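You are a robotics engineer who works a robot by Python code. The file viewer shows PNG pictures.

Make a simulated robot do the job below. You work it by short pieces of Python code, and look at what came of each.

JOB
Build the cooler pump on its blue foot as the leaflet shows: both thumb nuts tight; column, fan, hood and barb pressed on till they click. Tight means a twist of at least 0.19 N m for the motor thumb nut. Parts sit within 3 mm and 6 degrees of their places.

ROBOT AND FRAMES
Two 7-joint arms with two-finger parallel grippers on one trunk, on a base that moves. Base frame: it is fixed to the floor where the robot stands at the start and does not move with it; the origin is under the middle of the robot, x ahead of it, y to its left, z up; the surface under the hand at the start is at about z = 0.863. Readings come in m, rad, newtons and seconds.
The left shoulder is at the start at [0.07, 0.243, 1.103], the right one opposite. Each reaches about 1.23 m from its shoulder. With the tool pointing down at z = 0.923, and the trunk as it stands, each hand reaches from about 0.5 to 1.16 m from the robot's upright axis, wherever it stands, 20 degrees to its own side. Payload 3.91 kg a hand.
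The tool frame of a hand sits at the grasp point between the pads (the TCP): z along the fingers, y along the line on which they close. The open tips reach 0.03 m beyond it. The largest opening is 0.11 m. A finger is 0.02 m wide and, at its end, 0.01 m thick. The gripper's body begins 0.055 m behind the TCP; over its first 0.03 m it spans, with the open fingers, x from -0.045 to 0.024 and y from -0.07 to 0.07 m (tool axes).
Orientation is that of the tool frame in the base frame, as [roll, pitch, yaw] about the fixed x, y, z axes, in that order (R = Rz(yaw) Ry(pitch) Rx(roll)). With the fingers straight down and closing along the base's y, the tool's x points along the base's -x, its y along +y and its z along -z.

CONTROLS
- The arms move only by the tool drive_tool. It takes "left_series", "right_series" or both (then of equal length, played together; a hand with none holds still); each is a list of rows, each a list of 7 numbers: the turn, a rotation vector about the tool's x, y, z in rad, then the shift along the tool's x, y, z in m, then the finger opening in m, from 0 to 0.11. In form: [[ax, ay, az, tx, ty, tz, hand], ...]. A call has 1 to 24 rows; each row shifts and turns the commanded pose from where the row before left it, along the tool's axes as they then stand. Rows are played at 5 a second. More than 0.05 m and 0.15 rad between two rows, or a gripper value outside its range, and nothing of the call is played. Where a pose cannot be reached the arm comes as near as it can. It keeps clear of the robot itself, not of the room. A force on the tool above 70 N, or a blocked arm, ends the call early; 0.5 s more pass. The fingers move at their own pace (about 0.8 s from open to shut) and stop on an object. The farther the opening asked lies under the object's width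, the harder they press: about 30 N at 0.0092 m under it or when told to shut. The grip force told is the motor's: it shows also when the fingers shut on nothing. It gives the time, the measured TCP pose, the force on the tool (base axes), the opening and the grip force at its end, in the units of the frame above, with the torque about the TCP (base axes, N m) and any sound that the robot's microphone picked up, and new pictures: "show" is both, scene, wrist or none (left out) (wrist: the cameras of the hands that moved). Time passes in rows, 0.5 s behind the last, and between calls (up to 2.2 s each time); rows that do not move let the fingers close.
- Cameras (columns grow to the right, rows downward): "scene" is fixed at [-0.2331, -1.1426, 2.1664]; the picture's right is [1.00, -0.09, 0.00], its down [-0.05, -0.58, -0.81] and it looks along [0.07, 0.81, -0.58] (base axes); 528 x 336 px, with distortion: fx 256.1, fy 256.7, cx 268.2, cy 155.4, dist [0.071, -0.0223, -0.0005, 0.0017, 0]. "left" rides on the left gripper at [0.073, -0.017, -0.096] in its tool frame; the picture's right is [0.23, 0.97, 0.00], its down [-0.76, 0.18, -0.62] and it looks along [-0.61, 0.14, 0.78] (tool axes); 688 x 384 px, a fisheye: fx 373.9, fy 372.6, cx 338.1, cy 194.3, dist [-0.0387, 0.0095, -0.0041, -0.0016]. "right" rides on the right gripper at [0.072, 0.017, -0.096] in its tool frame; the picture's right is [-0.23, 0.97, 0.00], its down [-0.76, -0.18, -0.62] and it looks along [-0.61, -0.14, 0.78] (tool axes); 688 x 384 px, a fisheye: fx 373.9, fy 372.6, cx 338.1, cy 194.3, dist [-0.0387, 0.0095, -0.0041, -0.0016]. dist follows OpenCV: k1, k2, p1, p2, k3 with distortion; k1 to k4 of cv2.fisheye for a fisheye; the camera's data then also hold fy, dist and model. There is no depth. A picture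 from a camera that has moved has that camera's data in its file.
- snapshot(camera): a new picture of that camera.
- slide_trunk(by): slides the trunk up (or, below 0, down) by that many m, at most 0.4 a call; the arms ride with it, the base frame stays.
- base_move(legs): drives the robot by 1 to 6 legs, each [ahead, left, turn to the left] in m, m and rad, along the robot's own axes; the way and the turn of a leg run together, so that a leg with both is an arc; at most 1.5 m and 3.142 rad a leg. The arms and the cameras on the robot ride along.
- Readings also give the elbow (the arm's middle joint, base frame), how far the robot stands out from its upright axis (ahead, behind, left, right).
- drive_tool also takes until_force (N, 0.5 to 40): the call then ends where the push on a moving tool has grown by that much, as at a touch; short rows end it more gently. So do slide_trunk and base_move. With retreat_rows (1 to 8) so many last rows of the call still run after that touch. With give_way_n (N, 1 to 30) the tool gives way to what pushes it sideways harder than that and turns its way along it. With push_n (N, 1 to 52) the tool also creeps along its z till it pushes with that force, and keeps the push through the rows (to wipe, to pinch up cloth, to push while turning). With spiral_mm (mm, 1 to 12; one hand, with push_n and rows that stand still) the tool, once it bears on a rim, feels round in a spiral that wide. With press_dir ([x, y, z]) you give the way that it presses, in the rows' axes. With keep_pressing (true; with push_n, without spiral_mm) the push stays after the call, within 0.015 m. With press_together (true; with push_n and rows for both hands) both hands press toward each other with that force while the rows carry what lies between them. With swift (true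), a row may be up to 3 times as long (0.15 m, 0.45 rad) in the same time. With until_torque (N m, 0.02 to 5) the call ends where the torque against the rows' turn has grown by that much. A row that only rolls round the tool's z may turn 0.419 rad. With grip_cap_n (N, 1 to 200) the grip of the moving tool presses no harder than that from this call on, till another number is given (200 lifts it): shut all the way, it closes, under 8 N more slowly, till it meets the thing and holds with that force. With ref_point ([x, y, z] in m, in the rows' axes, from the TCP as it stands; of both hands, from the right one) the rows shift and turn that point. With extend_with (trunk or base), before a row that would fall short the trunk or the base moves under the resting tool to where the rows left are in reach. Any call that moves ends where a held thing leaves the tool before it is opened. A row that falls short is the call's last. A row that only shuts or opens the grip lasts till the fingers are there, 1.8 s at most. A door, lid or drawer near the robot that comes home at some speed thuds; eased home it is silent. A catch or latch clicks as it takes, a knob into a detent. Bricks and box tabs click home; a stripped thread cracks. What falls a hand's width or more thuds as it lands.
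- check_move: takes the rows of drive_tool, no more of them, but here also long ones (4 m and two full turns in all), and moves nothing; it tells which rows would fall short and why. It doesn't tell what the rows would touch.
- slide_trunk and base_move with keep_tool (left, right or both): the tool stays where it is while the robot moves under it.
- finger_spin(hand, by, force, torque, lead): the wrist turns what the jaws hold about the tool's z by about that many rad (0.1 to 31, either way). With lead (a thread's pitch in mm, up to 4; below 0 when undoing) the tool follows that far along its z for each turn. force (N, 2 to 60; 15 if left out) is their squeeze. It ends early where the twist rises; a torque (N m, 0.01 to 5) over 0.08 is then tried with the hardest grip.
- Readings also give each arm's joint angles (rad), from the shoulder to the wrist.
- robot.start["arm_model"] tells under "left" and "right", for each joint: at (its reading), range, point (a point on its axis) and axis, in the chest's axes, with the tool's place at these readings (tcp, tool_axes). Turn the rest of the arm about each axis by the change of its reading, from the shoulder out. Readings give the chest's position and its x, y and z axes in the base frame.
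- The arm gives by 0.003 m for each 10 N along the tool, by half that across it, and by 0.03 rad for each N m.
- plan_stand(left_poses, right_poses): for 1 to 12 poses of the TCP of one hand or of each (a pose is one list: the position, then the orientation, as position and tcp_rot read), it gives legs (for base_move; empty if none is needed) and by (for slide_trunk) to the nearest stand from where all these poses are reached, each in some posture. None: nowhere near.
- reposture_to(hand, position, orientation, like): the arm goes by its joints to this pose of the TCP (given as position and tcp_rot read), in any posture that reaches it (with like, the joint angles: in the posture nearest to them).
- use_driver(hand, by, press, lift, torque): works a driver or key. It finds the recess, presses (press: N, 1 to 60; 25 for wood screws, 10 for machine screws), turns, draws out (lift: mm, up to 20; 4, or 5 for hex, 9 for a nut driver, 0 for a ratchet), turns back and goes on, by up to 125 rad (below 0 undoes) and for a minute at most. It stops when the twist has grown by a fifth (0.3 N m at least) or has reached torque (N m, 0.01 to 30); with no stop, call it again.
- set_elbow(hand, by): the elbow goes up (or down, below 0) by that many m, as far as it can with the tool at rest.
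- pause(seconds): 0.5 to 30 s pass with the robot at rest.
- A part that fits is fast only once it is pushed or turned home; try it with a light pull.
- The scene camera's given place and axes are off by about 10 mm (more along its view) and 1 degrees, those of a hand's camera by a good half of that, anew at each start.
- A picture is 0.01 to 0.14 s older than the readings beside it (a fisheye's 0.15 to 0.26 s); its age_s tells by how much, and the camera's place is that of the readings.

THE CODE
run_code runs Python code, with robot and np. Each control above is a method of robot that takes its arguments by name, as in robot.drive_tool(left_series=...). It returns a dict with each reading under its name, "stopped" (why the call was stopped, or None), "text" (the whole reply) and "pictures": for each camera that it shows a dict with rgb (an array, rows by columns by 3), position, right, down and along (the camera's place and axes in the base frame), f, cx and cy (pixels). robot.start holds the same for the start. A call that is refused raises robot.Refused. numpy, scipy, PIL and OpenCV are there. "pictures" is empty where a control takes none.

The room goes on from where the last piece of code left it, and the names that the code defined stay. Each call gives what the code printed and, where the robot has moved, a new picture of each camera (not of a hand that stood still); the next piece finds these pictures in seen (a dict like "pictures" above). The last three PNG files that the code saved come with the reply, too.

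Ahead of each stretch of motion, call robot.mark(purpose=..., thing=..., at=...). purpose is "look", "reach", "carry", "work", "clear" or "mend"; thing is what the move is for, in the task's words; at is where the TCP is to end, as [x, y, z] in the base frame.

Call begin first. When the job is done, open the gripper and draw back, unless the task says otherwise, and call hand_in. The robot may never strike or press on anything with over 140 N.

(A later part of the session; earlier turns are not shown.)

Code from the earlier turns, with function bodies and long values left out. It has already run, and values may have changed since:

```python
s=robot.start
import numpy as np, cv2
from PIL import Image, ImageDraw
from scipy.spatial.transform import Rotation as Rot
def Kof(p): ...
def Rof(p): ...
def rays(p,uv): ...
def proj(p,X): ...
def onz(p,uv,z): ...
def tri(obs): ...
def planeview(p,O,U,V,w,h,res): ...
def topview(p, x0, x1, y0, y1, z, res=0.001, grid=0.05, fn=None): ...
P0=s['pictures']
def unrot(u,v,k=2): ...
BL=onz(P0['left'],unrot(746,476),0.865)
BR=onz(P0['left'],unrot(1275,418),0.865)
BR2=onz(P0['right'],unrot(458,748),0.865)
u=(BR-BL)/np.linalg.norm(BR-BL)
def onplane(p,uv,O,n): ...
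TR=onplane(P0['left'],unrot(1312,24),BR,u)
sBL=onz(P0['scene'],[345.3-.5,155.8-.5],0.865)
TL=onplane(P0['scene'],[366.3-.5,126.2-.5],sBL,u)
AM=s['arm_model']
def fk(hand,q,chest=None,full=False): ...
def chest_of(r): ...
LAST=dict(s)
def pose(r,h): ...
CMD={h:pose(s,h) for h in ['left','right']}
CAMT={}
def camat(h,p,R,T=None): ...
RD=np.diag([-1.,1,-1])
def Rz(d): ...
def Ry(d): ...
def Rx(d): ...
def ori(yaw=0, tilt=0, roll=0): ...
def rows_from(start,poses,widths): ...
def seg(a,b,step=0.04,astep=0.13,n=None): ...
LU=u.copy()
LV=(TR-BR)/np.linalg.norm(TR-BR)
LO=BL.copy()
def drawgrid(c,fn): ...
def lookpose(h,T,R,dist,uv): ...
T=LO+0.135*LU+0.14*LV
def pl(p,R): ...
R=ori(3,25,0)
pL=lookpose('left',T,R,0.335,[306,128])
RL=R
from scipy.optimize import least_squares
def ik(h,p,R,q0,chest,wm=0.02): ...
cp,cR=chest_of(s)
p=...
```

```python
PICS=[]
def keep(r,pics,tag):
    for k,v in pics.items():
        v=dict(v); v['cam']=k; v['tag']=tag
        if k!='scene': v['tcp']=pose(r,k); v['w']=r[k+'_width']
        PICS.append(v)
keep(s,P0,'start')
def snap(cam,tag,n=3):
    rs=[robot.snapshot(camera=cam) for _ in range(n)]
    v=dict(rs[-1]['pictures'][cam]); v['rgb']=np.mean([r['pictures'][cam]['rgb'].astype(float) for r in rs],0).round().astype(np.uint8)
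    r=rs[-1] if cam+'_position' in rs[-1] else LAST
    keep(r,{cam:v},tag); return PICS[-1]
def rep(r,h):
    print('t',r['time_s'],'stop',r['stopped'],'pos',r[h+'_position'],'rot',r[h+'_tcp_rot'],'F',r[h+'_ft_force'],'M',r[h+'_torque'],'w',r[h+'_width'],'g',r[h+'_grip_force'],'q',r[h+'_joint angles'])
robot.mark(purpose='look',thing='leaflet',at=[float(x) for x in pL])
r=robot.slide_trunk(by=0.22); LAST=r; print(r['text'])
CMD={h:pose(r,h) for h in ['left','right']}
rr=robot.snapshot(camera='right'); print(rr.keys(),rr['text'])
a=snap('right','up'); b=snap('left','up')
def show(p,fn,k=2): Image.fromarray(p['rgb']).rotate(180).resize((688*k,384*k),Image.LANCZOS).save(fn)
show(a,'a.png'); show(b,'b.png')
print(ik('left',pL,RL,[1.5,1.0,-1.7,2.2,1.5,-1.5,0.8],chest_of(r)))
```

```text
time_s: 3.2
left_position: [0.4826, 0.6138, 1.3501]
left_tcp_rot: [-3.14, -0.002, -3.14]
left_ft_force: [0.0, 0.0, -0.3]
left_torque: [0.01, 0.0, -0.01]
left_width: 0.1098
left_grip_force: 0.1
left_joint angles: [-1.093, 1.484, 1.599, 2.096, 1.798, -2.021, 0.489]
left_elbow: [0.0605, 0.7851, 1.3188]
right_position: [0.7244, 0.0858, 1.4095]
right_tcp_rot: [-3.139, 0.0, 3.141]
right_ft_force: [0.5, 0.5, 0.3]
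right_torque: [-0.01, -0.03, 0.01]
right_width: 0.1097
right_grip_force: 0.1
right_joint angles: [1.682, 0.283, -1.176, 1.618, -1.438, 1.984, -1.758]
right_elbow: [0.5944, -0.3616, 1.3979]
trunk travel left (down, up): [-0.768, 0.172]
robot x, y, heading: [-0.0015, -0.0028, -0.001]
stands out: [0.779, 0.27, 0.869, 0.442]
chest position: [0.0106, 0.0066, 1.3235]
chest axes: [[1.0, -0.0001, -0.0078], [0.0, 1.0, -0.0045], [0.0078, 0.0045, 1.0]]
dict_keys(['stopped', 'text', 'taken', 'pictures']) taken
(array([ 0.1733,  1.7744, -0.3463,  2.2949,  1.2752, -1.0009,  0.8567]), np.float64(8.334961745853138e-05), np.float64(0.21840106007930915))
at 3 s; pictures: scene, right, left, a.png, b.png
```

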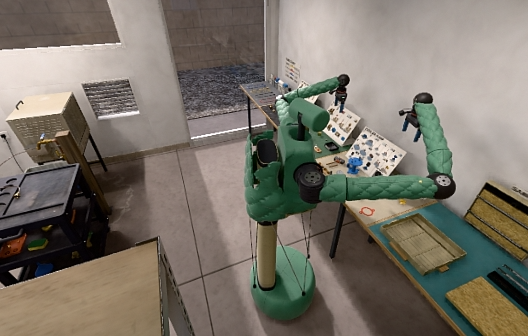

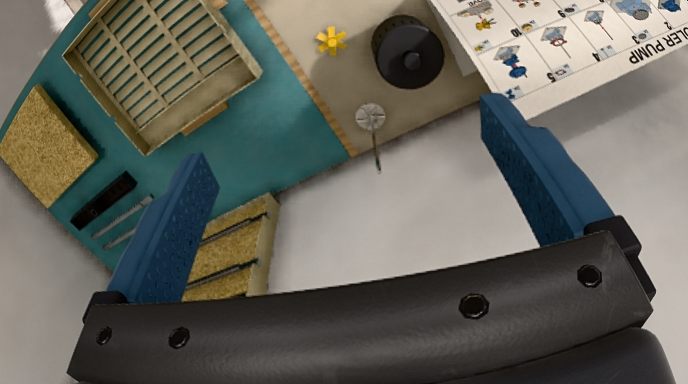

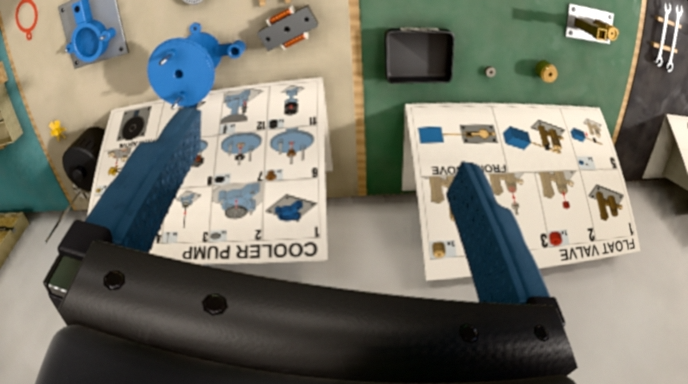

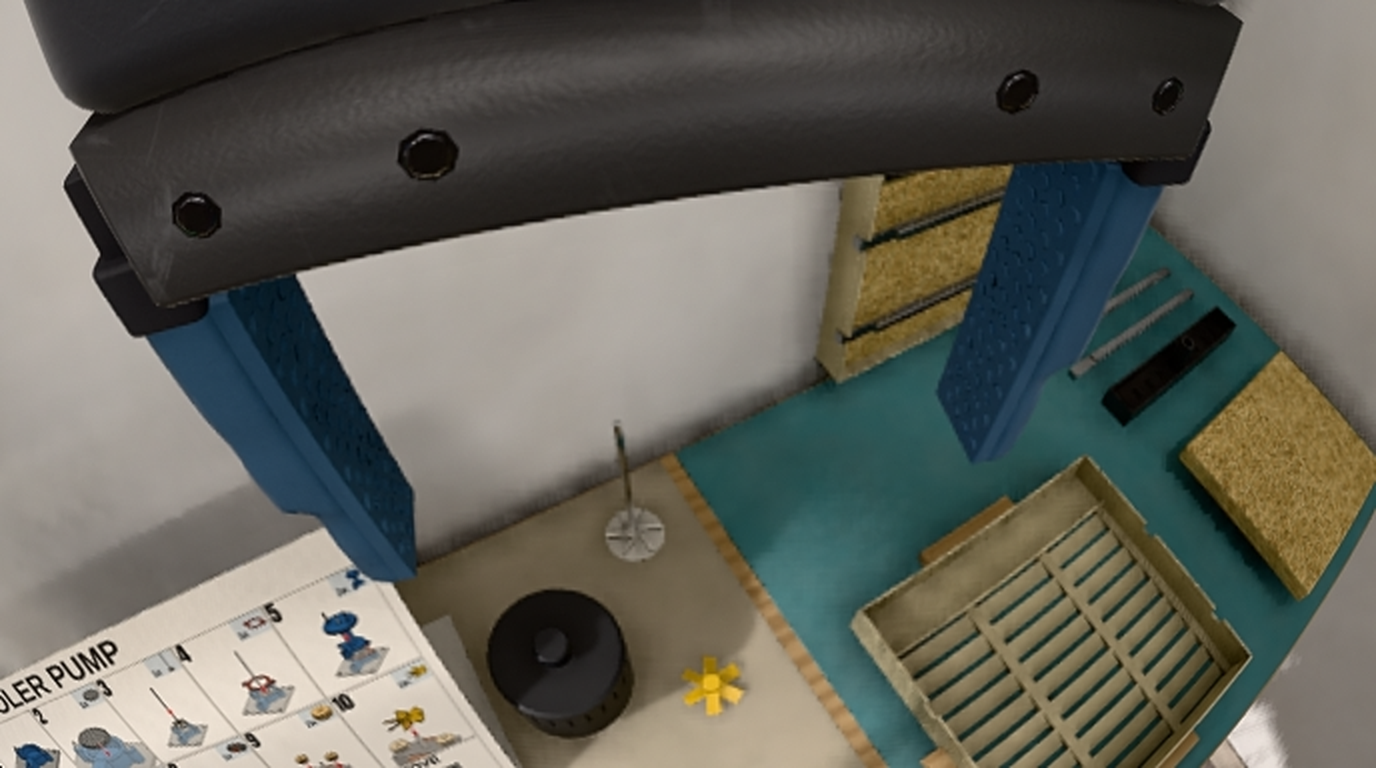

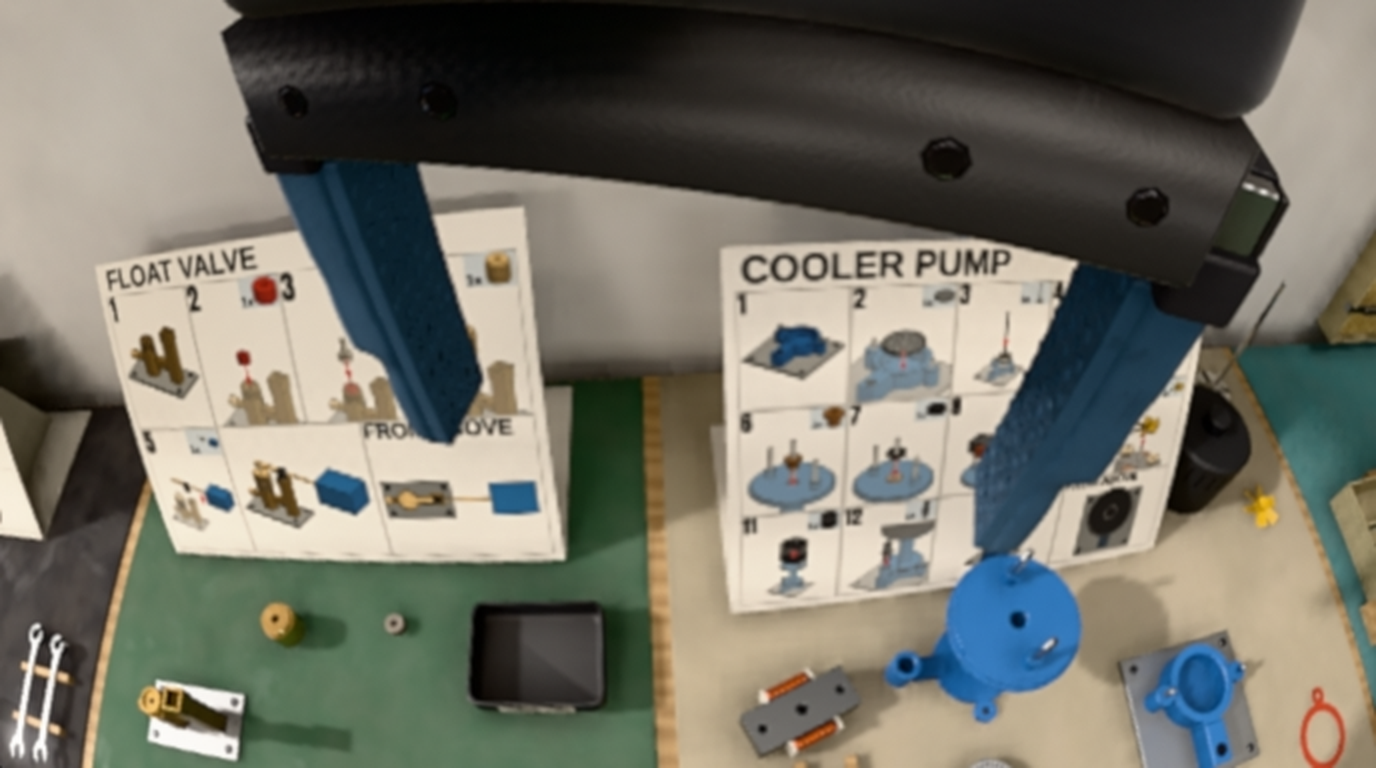

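```python
def ikpin(h,p,R,q0,chest,j,val):
    rg=np.array(AM[h]['range'])
    def f(q):
        a,B=fk(h,q,chest)
        return np.r_[(a-p)*10,Rot.from_matrix(B@R.T).as_rotvec()*3,0.1*(q[j]-val)]
    r=least_squares(f,np.clip(q0,rg[:,0]+1e-3,rg[:,1]-1e-3),bounds=(rg[:,0],rg[:,1]))
    return r.x.round(2),round(np.linalg.norm(r.fun[:6]),3),fk(h,r.x,chest,True)[2][3]
ch=chest_of(LAST)
for v in [-0.8,-1.2,-1.6,-2.0]:
    print(ikpin('left',pL,RL,[1.2,1.2,v,2.2,1.5,-1.2,0.8],ch,2,v))
for p in [[0.5,0.38,0.89],[0.6,0.19,0.9],[0.6,0.19,1.28],[0.38,0.42,0.9]]:
    print(p,ikpin('left',np.array(p),ori(0),[1.2,1.0,-1.6,2.2,1.5,-1.2,0.8],ch,2,-1.6))
```

```text
(array([ 0.71,  1.65, -0.8 ,  2.29,  1.25, -1.14,  0.8 ]), np.float64(0.0), array([0.0799, 0.7853, 1.3548]))
(array([ 1.13,  1.63, -1.2 ,  2.29,  1.24, -1.18,  0.79]), np.float64(0.0), array([0.0783, 0.7861, 1.3361]))
(array([ 1.54,  1.63, -1.6 ,  2.29,  1.23, -1.2 ,  0.78]), np.float64(0.0), array([0.0775, 0.7862, 1.323 ]))
(array([ 1.96,  1.64, -2.  ,  2.29,  1.22, -1.23,  0.77]), np.float64(0.0), array([0.0768, 0.786 , 1.3095]))
[0.5, 0.38, 0.89] (array([ 1.08,  1.33, -1.6 ,  2.26,  1.14, -1.27,  1.  ]), np.float64(0.0), array([0.2186, 0.76  , 1.2444]))
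[0.6, 0.19, 0.9] (array([ 1.18,  0.9 , -1.6 ,  2.11,  1.18, -1.41,  1.24]), np.float64(0.0), array([0.41  , 0.6438, 1.1829]))
[0.6, 0.19, 1.28] (array([ 1.87,  0.92, -1.6 ,  2.17,  1.83, -1.64,  1.26]), np.float64(0.0), array([0.4135, 0.6526, 1.4266]))
[0.38, 0.42, 0.9] (array([ 0.95,  1.56, -1.6 ,  2.45,  1.04, -1.18,  1.  ]), np.float64(0.0), array([0.107 , 0.7845, 1.2979]))
at 3 s; pictures: none, as the robot has not moved
```

```python
robot.mark(purpose='look',thing='leaflet',at=[float(x) for x in pL])
x=pl(pL,RL)
r=robot.reposture_to(hand='left',position=x[:3],orientation=x[3:],like=[1.13,1.63,-1.2,2.29,1.24,-1.18,0.79]); LAST=r; print(r['text'])
CMD['left']=(pL,RL)
b=snap('left','leaflet',8); show(b,'b.png')
im=planeview(b,LO+0.3*LV-0.01*LU,LU,-LV,0.44,0.31,0.0003)
g=cv2.GaussianBlur(im,(0,0),4); im=cv2.addWeighted(im,2.0,g,-1.0,0)
Image.fromarray(im).save('a.png')
```

```text
time_s: 12.7
left_position: [0.5722, 0.5118, 1.1265]
left_tcp_rot: [3.141, 0.437, -3.092]
left_ft_force: [0.8, -0.9, 0.4]
left_torque: [0.0, 0.04, 0.0]
left_width: 0.1098
left_grip_force: 0.1
left_joint angles: [1.051, 1.649, -1.112, 2.316, 1.241, -1.18, 0.799]
left_elbow: [0.0693, 0.7846, 1.3407]
right_position: [0.7249, 0.0867, 1.4092]
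right_tcp_rot: [-3.139, 0.0, 3.141]
right_ft_force: [0.4, -0.9, 0.8]
right_torque: [-0.01, 0.04, 0.0]
right_width: 0.1097
right_grip_force: 0.2
right_joint angles: [1.686, 0.281, -1.175, 1.616, -1.436, 1.988, -1.756]
right_elbow: [0.5943, -0.3602, 1.3958]
trunk travel left (down, up): [-0.768, 0.172]
robot x, y, heading: [-0.0015, -0.0028, -0.001]
stands out: [0.778, 0.27, 0.875, 0.441]
chest position: [0.0113, 0.0051, 1.3205]
chest axes: [[1.0, 0.0, -0.0079], [0.0, 1.0, -0.0042], [0.0079, 0.0042, 1.0]]
at 13 s; pictures: scene, left, b.png, a.png
```

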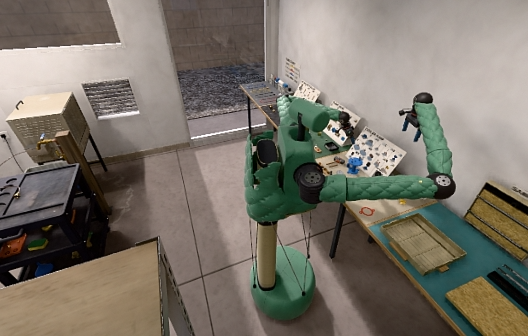

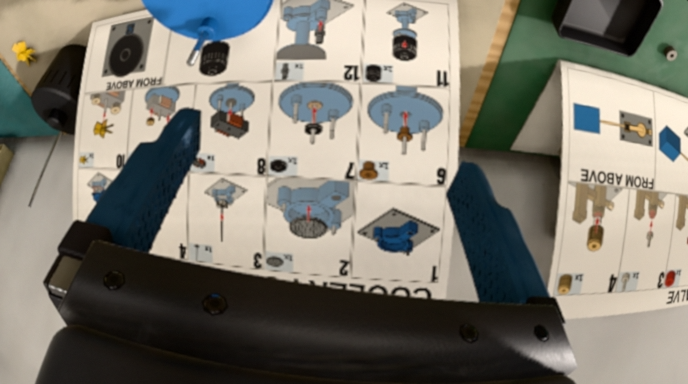

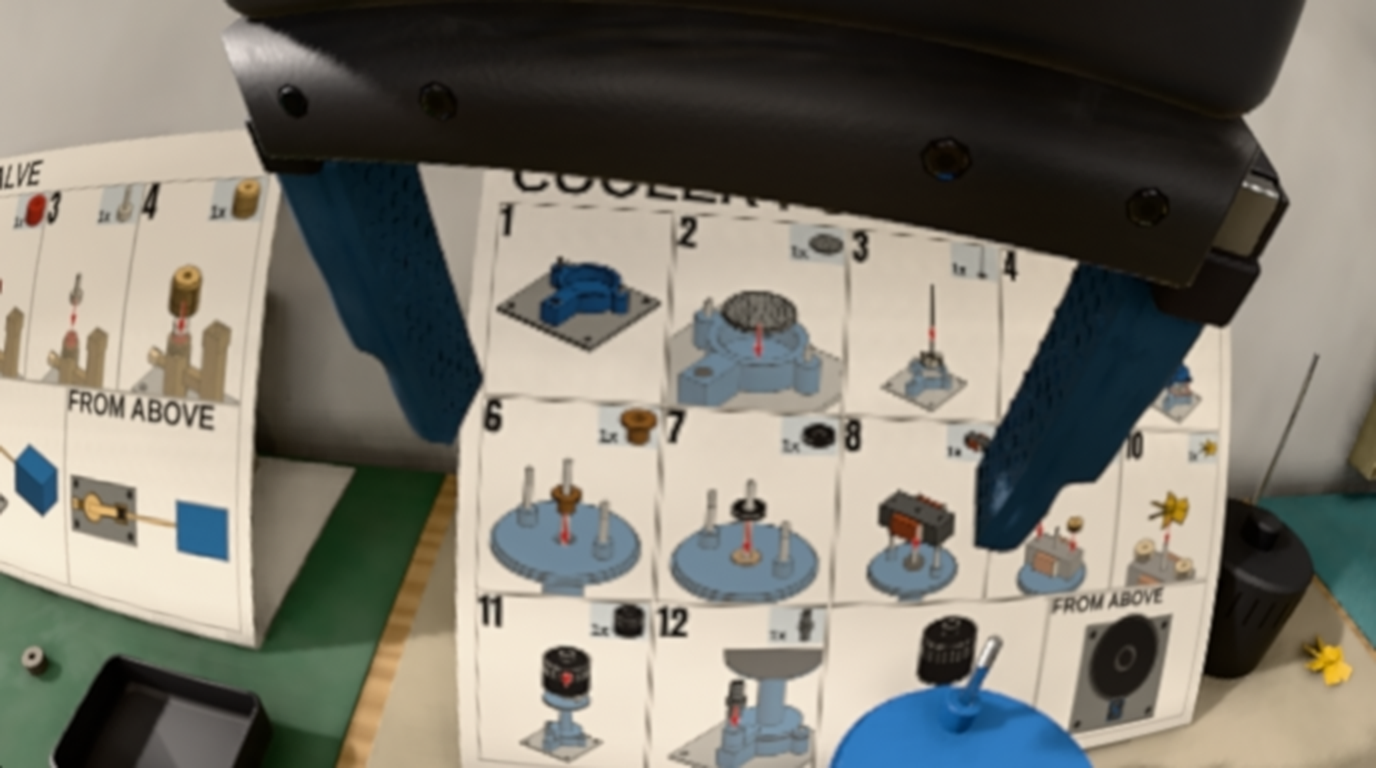

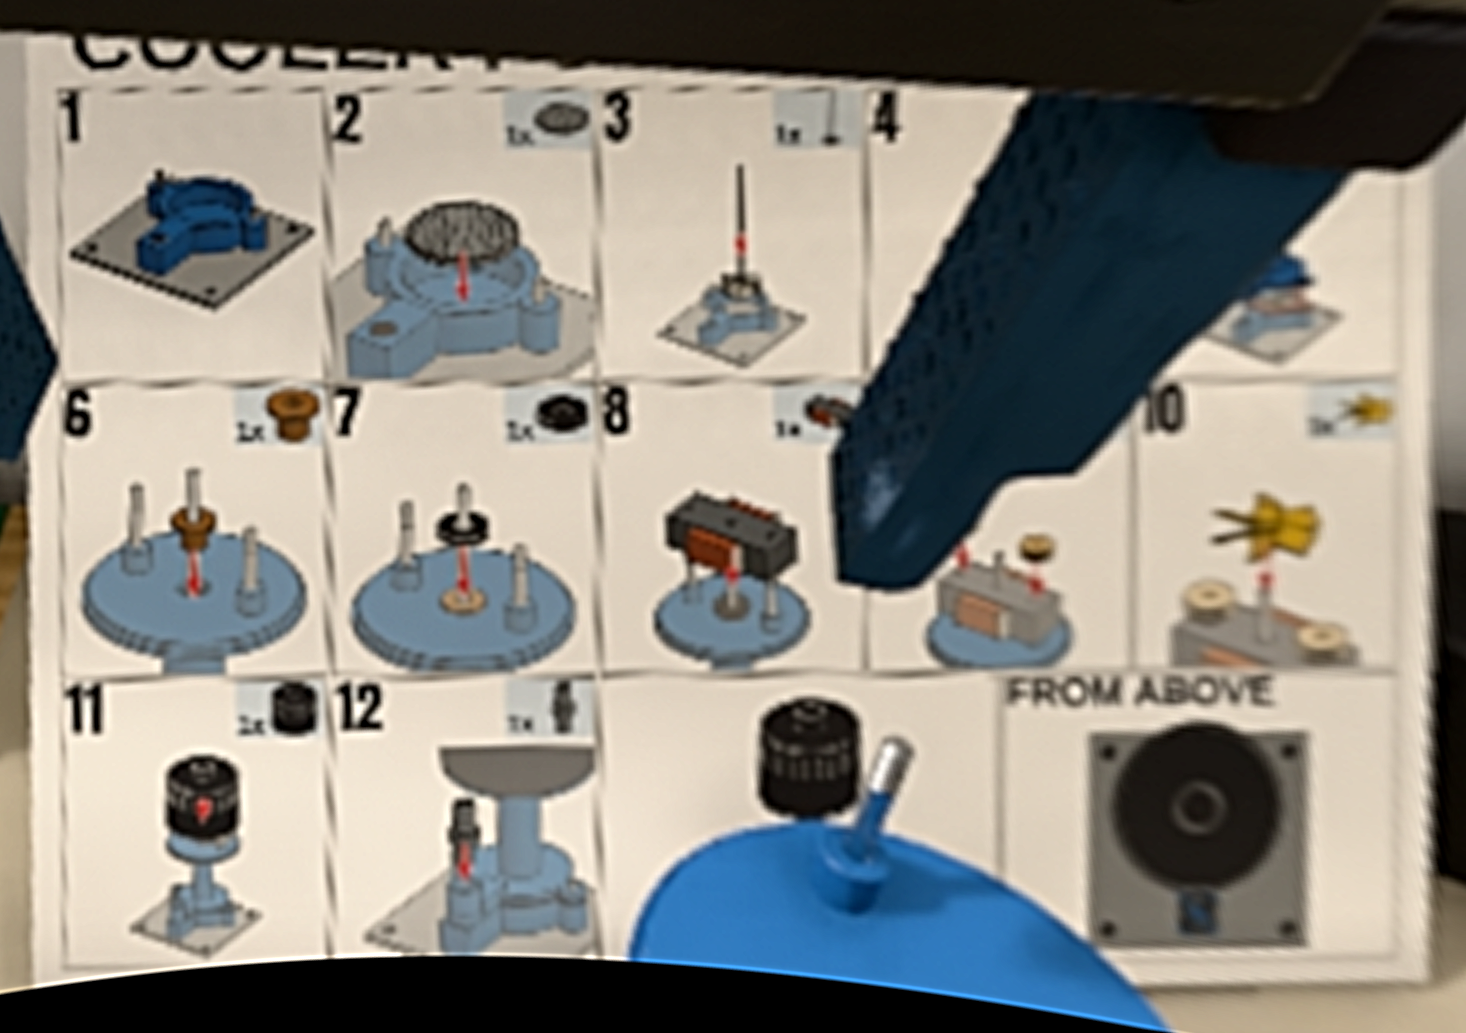

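```python
def snapf(cam,n):
    return np.mean([robot.snapshot(camera=cam)['pictures'][cam]['rgb'].astype(np.float32) for _ in range(n)],0)
def rl(img,sig,it=30):
    img=img.astype(np.float32)+1; e=img.copy()
    for _ in range(it):
        e=e*cv2.GaussianBlur(img/cv2.GaussianBlur(e,(0,0),sig),(0,0),sig)
    return np.clip(e-1,0,255).astype(np.uint8)
f=snapf('left',16)
b2=dict(b); b2['rgb']=rl(f,1.1,40)
def panel(p,i,j,res=0.00018): return planeview(p,LO+(0.266-0.088*j)*LV+(0.006+0.0805*i)*LU,LU,-LV,0.085,0.092,res)
Image.fromarray(np.vstack([np.hstack([panel(b2,1,0),panel(b2,2,0),panel(b2,0,1)]),np.hstack([panel(b2,1,1),panel(b2,2,1),panel(b2,1,2)])])).save('a.png')
pr=P0['right']
Image.fromarray(np.vstack([np.hstack([panel(a,2,0),panel(pr,3,0),panel(pr,4,0)]),np.hstack([panel(pr,2,1),panel(pr,3,1),panel(pr,4,1)])])).save('b.png')
sc=snap('scene','sc1',8)
sc2=dict(sc); sc2['rgb']=rl(sc['rgb'],0.6,10)
topview(sc2,0.25,1.1,-0.15,0.7,0.863,res=0.0008,fn='c.png')
```

```text
at 13 s; pictures: a.png, b.png, c.png
```

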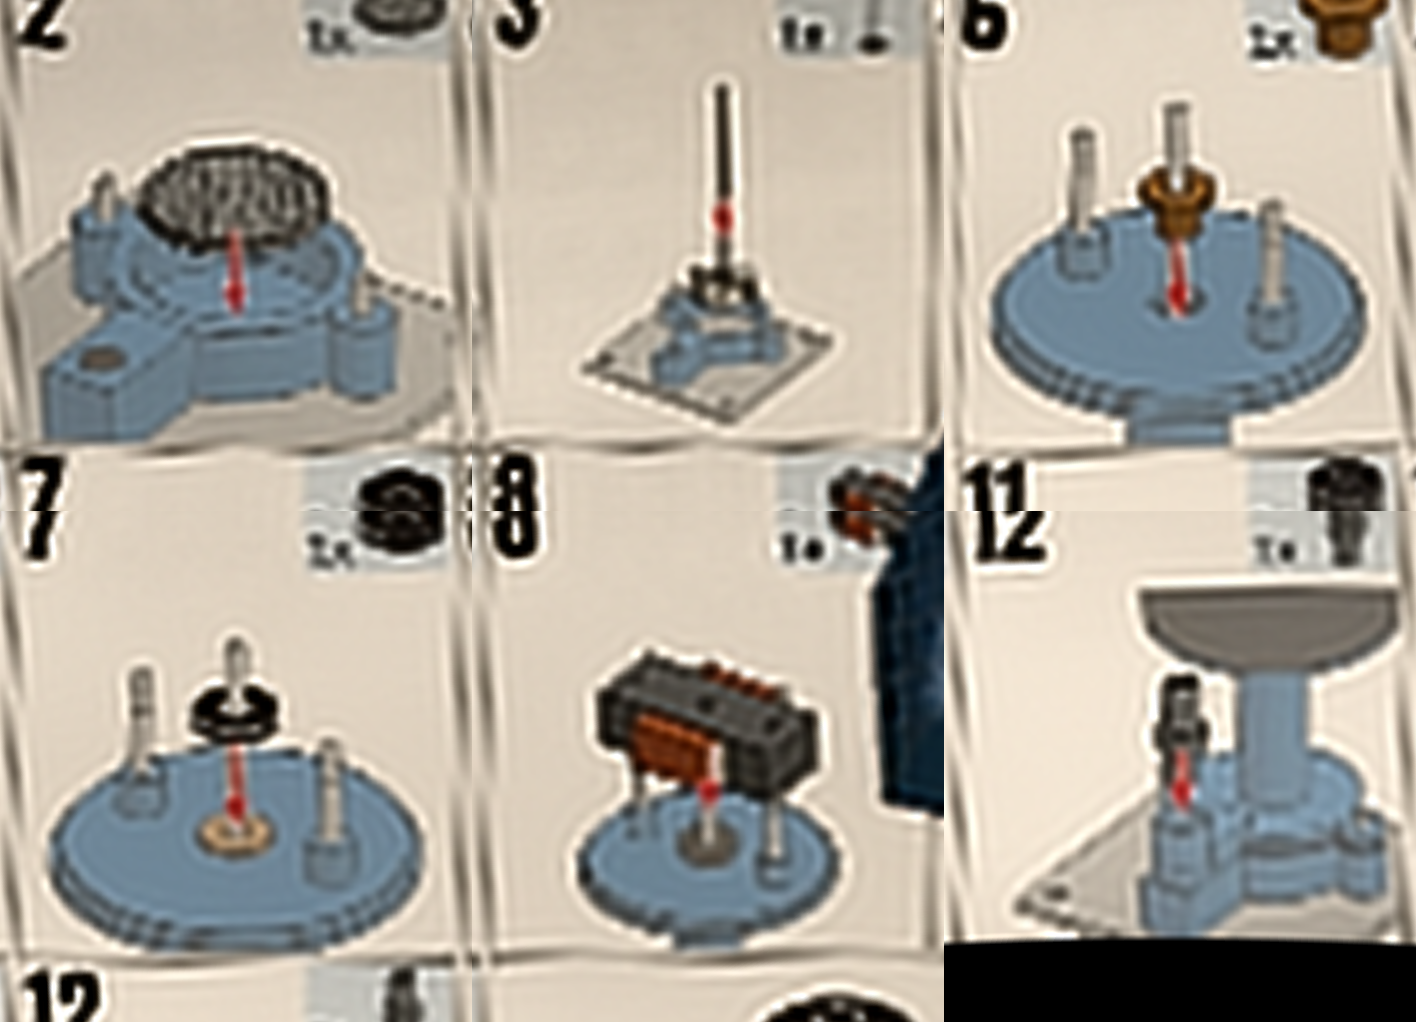

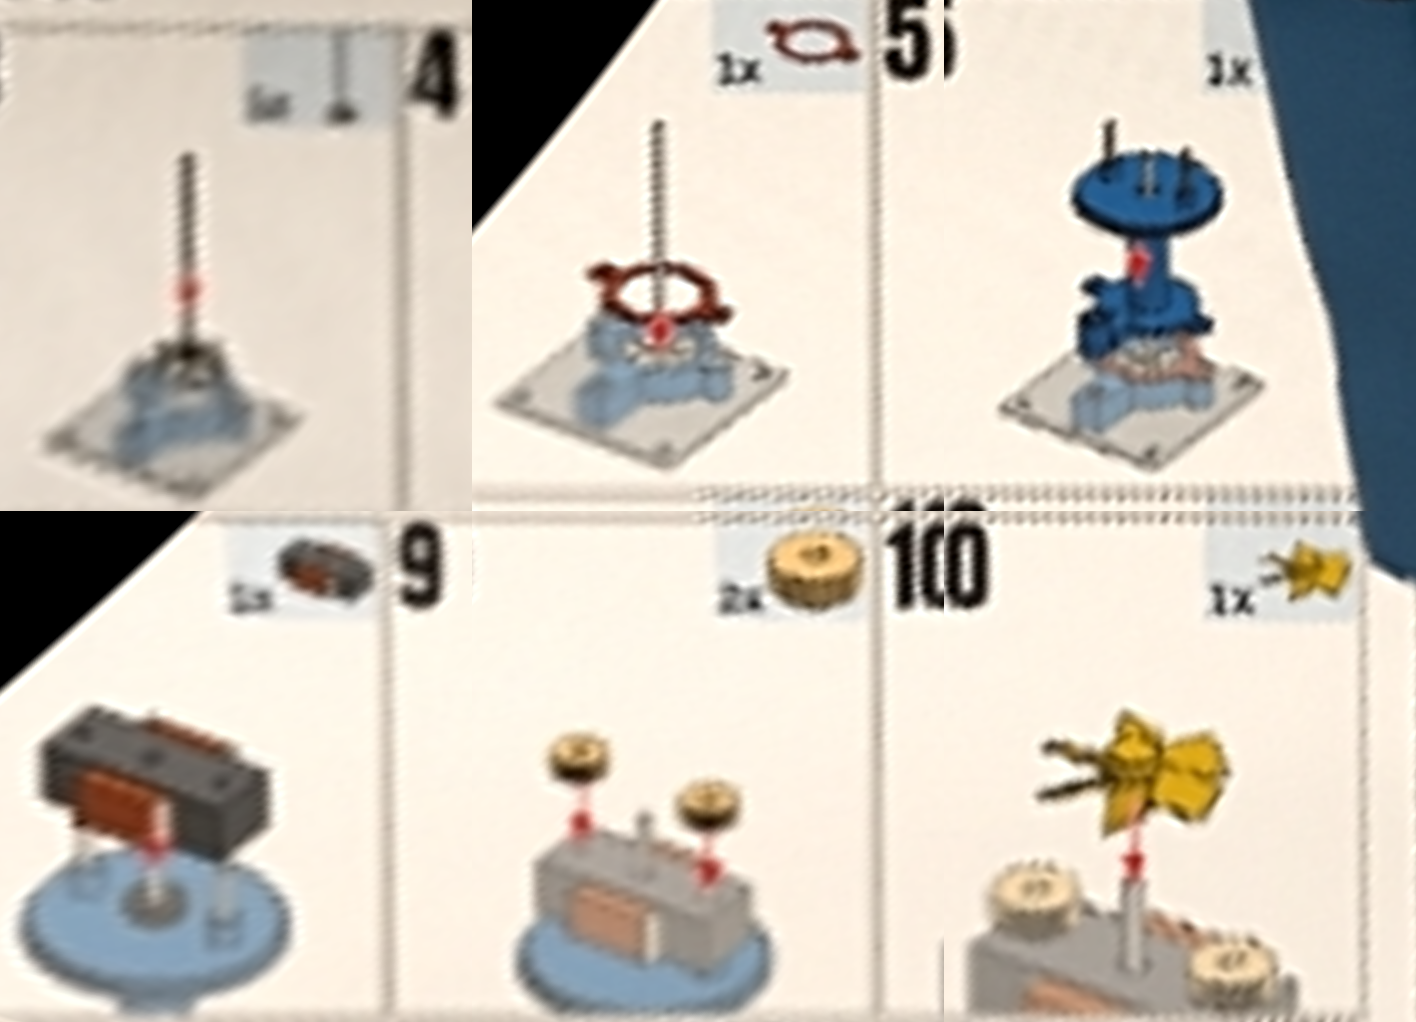

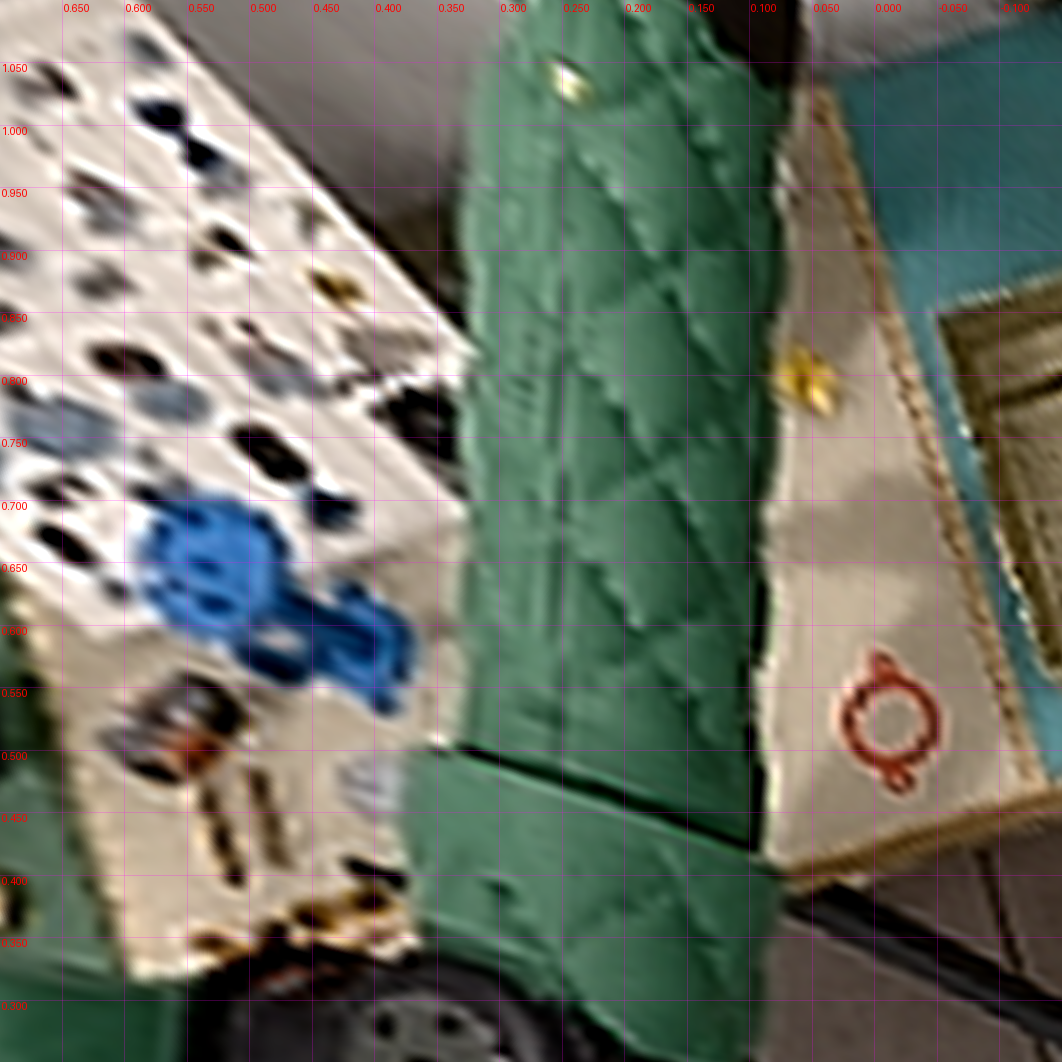

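```python
W={'left':0.11,'right':0.11}
def path(start,wps,step=0.035,astep=0.12,blend=0.03,n=None,ease=True):
    # rounded polyline through the waypoints, resampled with gentle start and end
    pts=[start]+list(wps); dense=[start]
    for a,b in zip(pts[:-1],pts[1:]): dense+=seg(a,b,0.001,0.001*astep/step)
    P=np.array([d[0] for d in dense]); Q=np.array([Rot.from_matrix(d[1]).as_quat() for d in dense])
    for i in range(1,len(Q)):
        if Q[i]@Q[i-1]<0: Q[i]*=-1
    k=int(blend/0.001); P2=P.copy(); Q2=Q.copy()
    for i in range(len(P)):
        kk=min(k,i,len(P)-1-i); P2[i]=P[i-kk:i+kk+1].mean(0); Q2[i]=Q[i-kk:i+kk+1].mean(0)
    Q2/=np.linalg.norm(Q2,axis=1)[:,None]; Rr=Rot.from_quat(Q2)
    c=np.r_[0,np.cumsum(np.maximum(np.linalg.norm(np.diff(P2,axis=0),axis=1)/step,(Rr[:-1].inv()*Rr[1:]).magnitude()/astep))]
    if n is None: n=max(1,int(np.ceil(c[-1]+(1.2 if ease and c[-1]>1.5 else 0))))
    w=np.ones(n)
    if ease and n>=3: w[0]=0.5; w[-1]=0.4
    tt=np.cumsum(w)/w.sum()*c[-1]
    return [(np.array([np.interp(t,c,P2[:,j]) for j in range(3)]),Rot.from_quat([np.interp(t,c,Q2[:,j]) for j in range(4)]).as_matrix()) for t in tt]
def go(h,wps,w=None,step=0.035,astep=0.12,blend=0.03,still=0,quiet=False,ease=True,**kw):
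    global LAST
    wps=[(np.array(p,float),CMD[h][1] if R is None else R) for p,R in wps]
    ps=path(CMD[h],wps,step,astep,blend,ease=ease); ps+= [ps[-1]]*still
    if w is not None: W[h]=w
    while ps:
        part,ps=ps[:24],ps[24:]
        r=robot.drive_tool(**{h+'_series':rows_from(CMD[h],part,[W[h]]*len(part))},**kw); LAST=r
        CMD[h]=part[-1]
        if r['stopped']: CMD[h]=pose(r,h); break
    if not quiet:
        rep(r,h); p,R=pose(r,h); print('   err mm',((p-wps[-1][0])*1e3).round(1),'deg',np.degrees(Rot.from_matrix(R@wps[-1][1].T).as_rotvec()).round(2))
        extra(r)
    return r
STD=set(s.keys())
def extra(r):
    for k in r:
        if k not in STD: print('   ',k,':',r[k])
CMD['left']=pose(LAST,'left')
robot.mark(purpose='reach',thing='strainer',at=[0.45,0.41,1.08])
r=go('left',[([0.45,0.41,1.08],ori(-8,-22))])
b=snap('left','tray',6); show(b,'b.png')
```

```text
t 14.9 stop None pos [0.4504, 0.4097, 1.0825] rot [-3.136, -0.383, 3.0] F [0.4, -0.9, 0.2] M [-0.01, -0.01, -0.02] w 0.1098 g 0.0 q [1.058, 1.415, -1.162, 2.354, 1.717, -1.817, 0.817]
   err mm [ 0.4 -0.3  2.5] deg [-0.3  -0.01  0.01]
    left joints allow a turn about the tool's z of : [3.665, -2.094]
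at 15 s; pictures: scene, left, b.png
```

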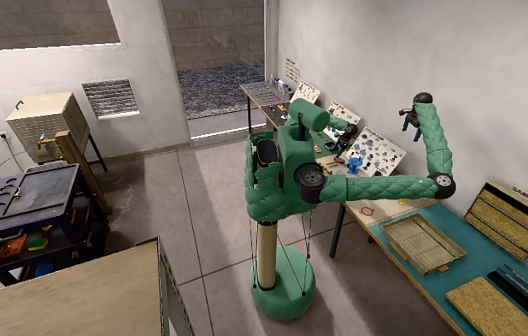

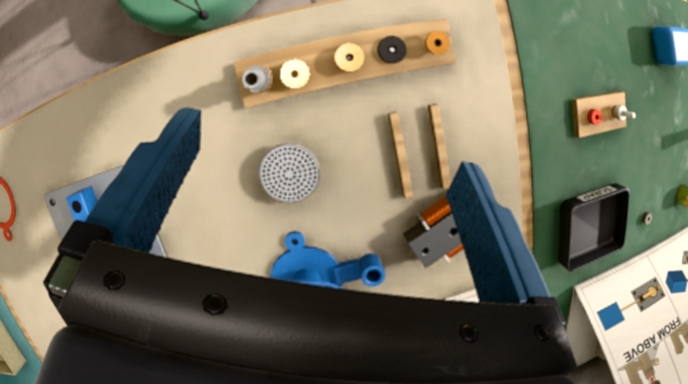

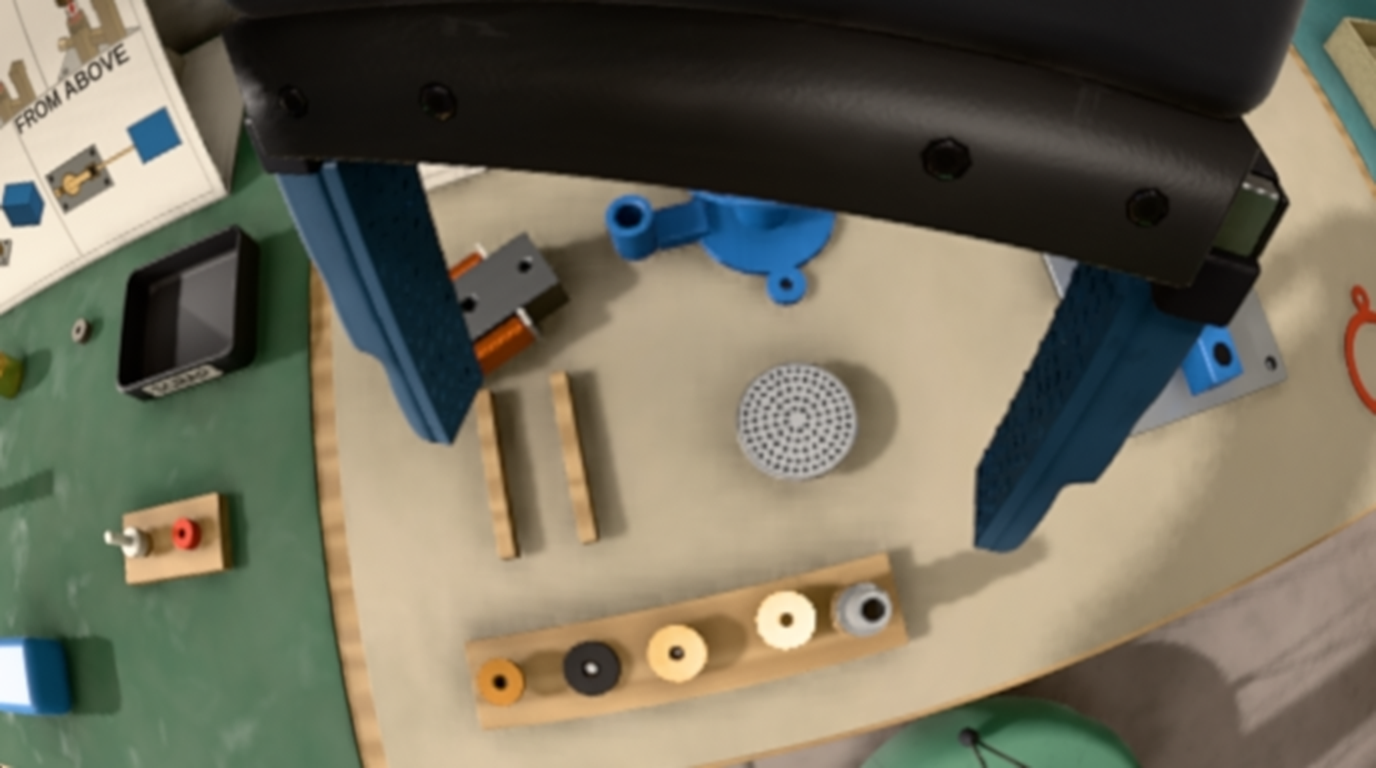

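```python
print(pL)
for i,p in enumerate(PICS):
    if p['cam']!='scene':
        t,R=p['tcp']; print(i,p['cam'],p['tag'],R.T@(p['position']-t),np.degrees(Rot.from_matrix(R.T@Rof(p)).as_rotvec()))
MASK={}
m=np.full((384,688),255,np.uint8)
cv2.fillPoly(m,[np.array([(35,384),(42,280),(68,220),(85,218),(120,160),(140,138),(175,105),(204,105),(204,155),(165,245),(300,272),(480,293),(445,195),(460,158),(484,160),(500,200),(520,210),(552,292),(570,320),(582,384)])],0); MASK['left']=m
m=np.full((384,688),255,np.uint8)
cv2.fillPoly(m,[np.array([(62,384),(88,292),(105,288),(148,196),(185,150),(206,150),(222,188),(188,295),(400,270),(535,243),(478,138),(478,92),(506,92),(528,122),(552,128),(615,212),(640,235),(660,295),(688,384)])],0); MASK['right']=m
OBS={}
def automatch(idx,O,U,V,w,h,res,name,win=21,q=0.03,maxn=150,search=14,thr=0.85):
    O,U,V=map(np.array,(O,U,V)); ims={}; ms={}
    for i in idx:
        p=PICS[i]; ims[i]=cv2.cvtColor(planeview(p,O,U,V,w,h,res),cv2.COLOR_RGB2GRAY).astype(np.float32)
        mm=dict(p); mm['rgb']=p.get('mask',MASK[p['cam']]); ms[i]=cv2.erode((planeview(mm,O,U,V,w,h,res)>250).astype(np.uint8),np.ones((win+6,win+6)))
    used=np.ones_like(ms[idx[0]]); hw=win//2; e=hw+search+1; used[:e]=0; used[-e:]=0; used[:,:e]=0; used[:,-e:]=0; cnt=0
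    for i in idx:
        cs=cv2.goodFeaturesToTrack(cv2.GaussianBlur(ims[i],(0,0),1.0),maxn,q,12,mask=ms[i]*used,blockSize=9)
        if cs is None: continue
        for x,y in cs.reshape(-1,2).astype(int):
            t=ims[i][y-hw:y+hw+1,x-hw:x+hw+1]; ob={i:(x,y)}
            if t.std()<10: continue
            for j in idx:
                if j==i or not ms[j][y,x]: continue
                c=cv2.matchTemplate(ims[j][y-hw-search:y+hw+search+1,x-hw-search:x+hw+search+1],t,cv2.TM_CCOEFF_NORMED)
                yy,xx=np.unravel_index(c.argmax(),c.shape)
                if c.max()<thr or min(xx,yy)<1 or max(xx,yy)>2*search-1: continue
                g=np.array([c[yy,xx+1]-c[yy,xx-1],c[yy+1,xx]-c[yy-1,xx]])/2
                hxy=(c[yy+1,xx+1]-c[yy+1,xx-1]-c[yy-1,xx+1]+c[yy-1,xx-1])/4
                H=np.array([[c[yy,xx+1]+c[yy,xx-1]-2*c[yy,xx],hxy],[hxy,c[yy+1,xx]+c[yy-1,xx]-2*c[yy,xx]]])
                if np.linalg.eigvalsh(-H)[0]<0.012: continue
                d=-np.linalg.solve(H,g); ob[j]=(x+xx-search+d[0],y+yy-search+d[1])
            if len(ob)>1:
                cv2.circle(used,(int(x),int(y)),10,0,-1)
                OBS['%s%d'%(name,cnt)]={j:proj(PICS[j],O+a*res*U+b_*res*V)[0] for j,(a,b_) in ob.items()}; cnt+=1
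    return cnt
hand_idx=[i for i,p in enumerate(PICS) if p['cam']!='scene']
print(automatch(hand_idx,LO+0.32*LV-0.02*LU,LU,-LV,0.46,0.34,0.0008,'lf'))
print(automatch(hand_idx,LO+0.3*LV-0.62*LU+[0.06,0.02,0],LU,-LV,0.5,0.32,0.001,'fv',search=25,thr=0.9))
print(automatch(hand_idx,[1.15,1.15,0.875],[0,-1,0],[-1,0,0],1.7,0.9,0.001,'tb',thr=0.88))
```

```text
[0.5726 0.5113 1.1275]
1 right start [ 0.0738  0.016  -0.0964] [-27.4273 -34.4155  98.802 ]
2 left start [ 0.0727 -0.0156 -0.0961] [-32.4752 -25.8162  73.9212]
3 right up [ 0.0709  0.0168 -0.0944] [-27.2894 -34.369   98.8504]
4 left up [ 0.0733 -0.018  -0.0954] [-32.6336 -25.8448  73.7452]
5 left leaflet [ 0.071  -0.0167 -0.0968] [-32.5825 -25.7118  73.7256]
7 left tray [ 0.072  -0.0181 -0.0968] [-32.434  -25.6543  73.7318]
178
129
157
at 15 s; pictures: none, as the robot has not moved
```

```python
for k in range(2):
    c=robot.snapshot(camera='right')['pictures']['right']; print(c['position'],c['along'],c['right'])
print(PICS[3]['position'],PICS[3]['along'],PICS[3]['right'],PICS[1]['position'])
print(LAST['right_position'],PICS[3]['tcp'][0],PICS[1]['tcp'][0])
print(seen['left']['position'],PICS[7]['position'])
print(LAST['text'])
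```

```text
[0.6519 0.1022 1.505 ] [ 0.6051 -0.1434 -0.7832] [ 0.2279  0.9737 -0.0022]
[0.6519 0.1022 1.505 ] [ 0.6051 -0.1434 -0.7832] [ 0.2279  0.9737 -0.0022]
[0.6535 0.1029 1.5039] [ 0.6043 -0.1436 -0.7837] [ 0.2286  0.9735 -0.002 ] [0.6511 0.1027 1.2856]
[0.7248, 0.0869, 1.4093] [0.7244 0.0858 1.4095] [0.725  0.0864 1.1893]
[0.4177 0.3966 1.1993] [0.4177 0.3966 1.1993]
time_s: 14.9
left_position: [0.4504, 0.4097, 1.0825]
left_tcp_rot: [-3.136, -0.383, 3.0]
left_ft_force: [0.4, -0.9, 0.2]
left_torque: [-0.01, -0.01, -0.02]
left_width: 0.1098
left_grip_force: 0.0
left_joint angles: [1.058, 1.415, -1.162, 2.354, 1.717, -1.817, 0.817]
left_elbow: [0.1765, 0.7725, 1.2756]
right_position: [0.7248, 0.0869, 1.4093]
right_tcp_rot: [-3.137, 0.0, 3.141]
right_ft_force: [0.0, -0.2, 0.8]
right_torque: [0.02, -0.02, 0.03]
right_width: 0.1097
right_grip_force: 0.0
right_joint angles: [1.686, 0.279, -1.175, 1.618, -1.436, 1.988, -1.754]
right_elbow: [0.5959, -0.3607, 1.4007]
left joints allow a turn about the tool's z of: [3.665, -2.094]
trunk travel left (down, up): [-0.768, 0.172]
robot x, y, heading: [-0.0015, -0.0028, -0.001]
stands out: [0.778, 0.27, 0.863, 0.442]
chest position: [0.0112, 0.0052, 1.3216]
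chest axes: [[1.0, -0.0001, -0.0085], [0.0001, 1.0, -0.0038], [0.0085, 0.0038, 1.0]]
at 15 s; pictures: none, as the robot has not moved
```

```python
def crop(p,cx,cy,hw=30,k=8,hh=None,marks=(),tick=10,gain=1,lines=(),rot=False):
    hh=hh or hw; cx=int(round(cx)); cy=int(round(cy))
    M=np.array([[1/k,0,cx-hw],[0,1/k,cy-hh]])
    im=cv2.warpAffine(p['rgb'],M,(2*hw*k,2*hh*k),flags=cv2.INTER_CUBIC|cv2.WARP_INVERSE_MAP)
    if gain!=1: im=(255*(im/255.)**(1/gain)).astype(np.uint8)
    im=Image.fromarray(im); d=ImageDraw.Draw(im,'RGBA')
    for u_,v_ in marks:
        x=(u_-cx+hw)*k; y=(v_-cy+hh)*k; d.line([(x-5,y),(x+5,y)],fill=(0,255,0,255)); d.line([(x,y-5),(x,y+5)],fill=(0,255,0,255))
    for L in lines: d.line([((u_-cx+hw)*k,(v_-cy+hh)*k) for u_,v_ in L],fill=(0,255,0,200))
    if rot: return np.array(im.rotate(180))
    for x in range(cx-hw,cx+hw):
        if x%tick==0: X=(x-cx+hw)*k; d.line([(X,0),(X,im.height)],fill=(255,0,255,50)); d.text((X+1,0),str(x),fill=(255,0,0,255))
    for y in range(cy-hh,cy+hh):
        if y%tick==0: Y=(y-cy+hh)*k; d.line([(0,Y),(im.width,Y)],fill=(255,0,255,50)); d.text((0,Y+1),str(y),fill=(255,0,0,255))
    return np.array(im)
def sheet(ims,fn,nc=3):
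    h=max(i.shape[0] for i in ims); w=max(i.shape[1] for i in ims); nr=(len(ims)+nc-1)//nc
    S=np.zeros((nr*(h+4),min(nc,len(ims))*(w+4),3),np.uint8)
    for n,i in enumerate(ims): y=(n//nc)*(h+4); x=(n%nc)*(w+4); S[y:y+i.shape[0],x:x+i.shape[1]]=i
    Image.fromarray(S).save(fn)
def nominal():
    for h in ['left','right']:
        L=[p for p in PICS if p['cam']==h]
        CAMT[h]=(np.mean([p['tcp'][1].T@(p['position']-p['tcp'][0]) for p in L],0),Rot.from_matrix([p['tcp'][1].T@Rof(p) for p in L]).mean().as_matrix())
nominal()
ims=[]
for h,i in [('left',7),('right',3)]:
    c=camat(h,np.zeros(3),np.eye(3))
    for sy in [-1,1]:
        X=[[x,sy*y,z] for x in (-.01,.01) for y in (0.055,0.065) for z in (0.03,0)]
        uv=proj(c,X); ims.append(crop(PICS[i],*uv.mean(0),45,7,marks=uv,gain=1.6))
sheet(ims,'a.png',2)
```

```text
at 15 s; pictures: a.png
```

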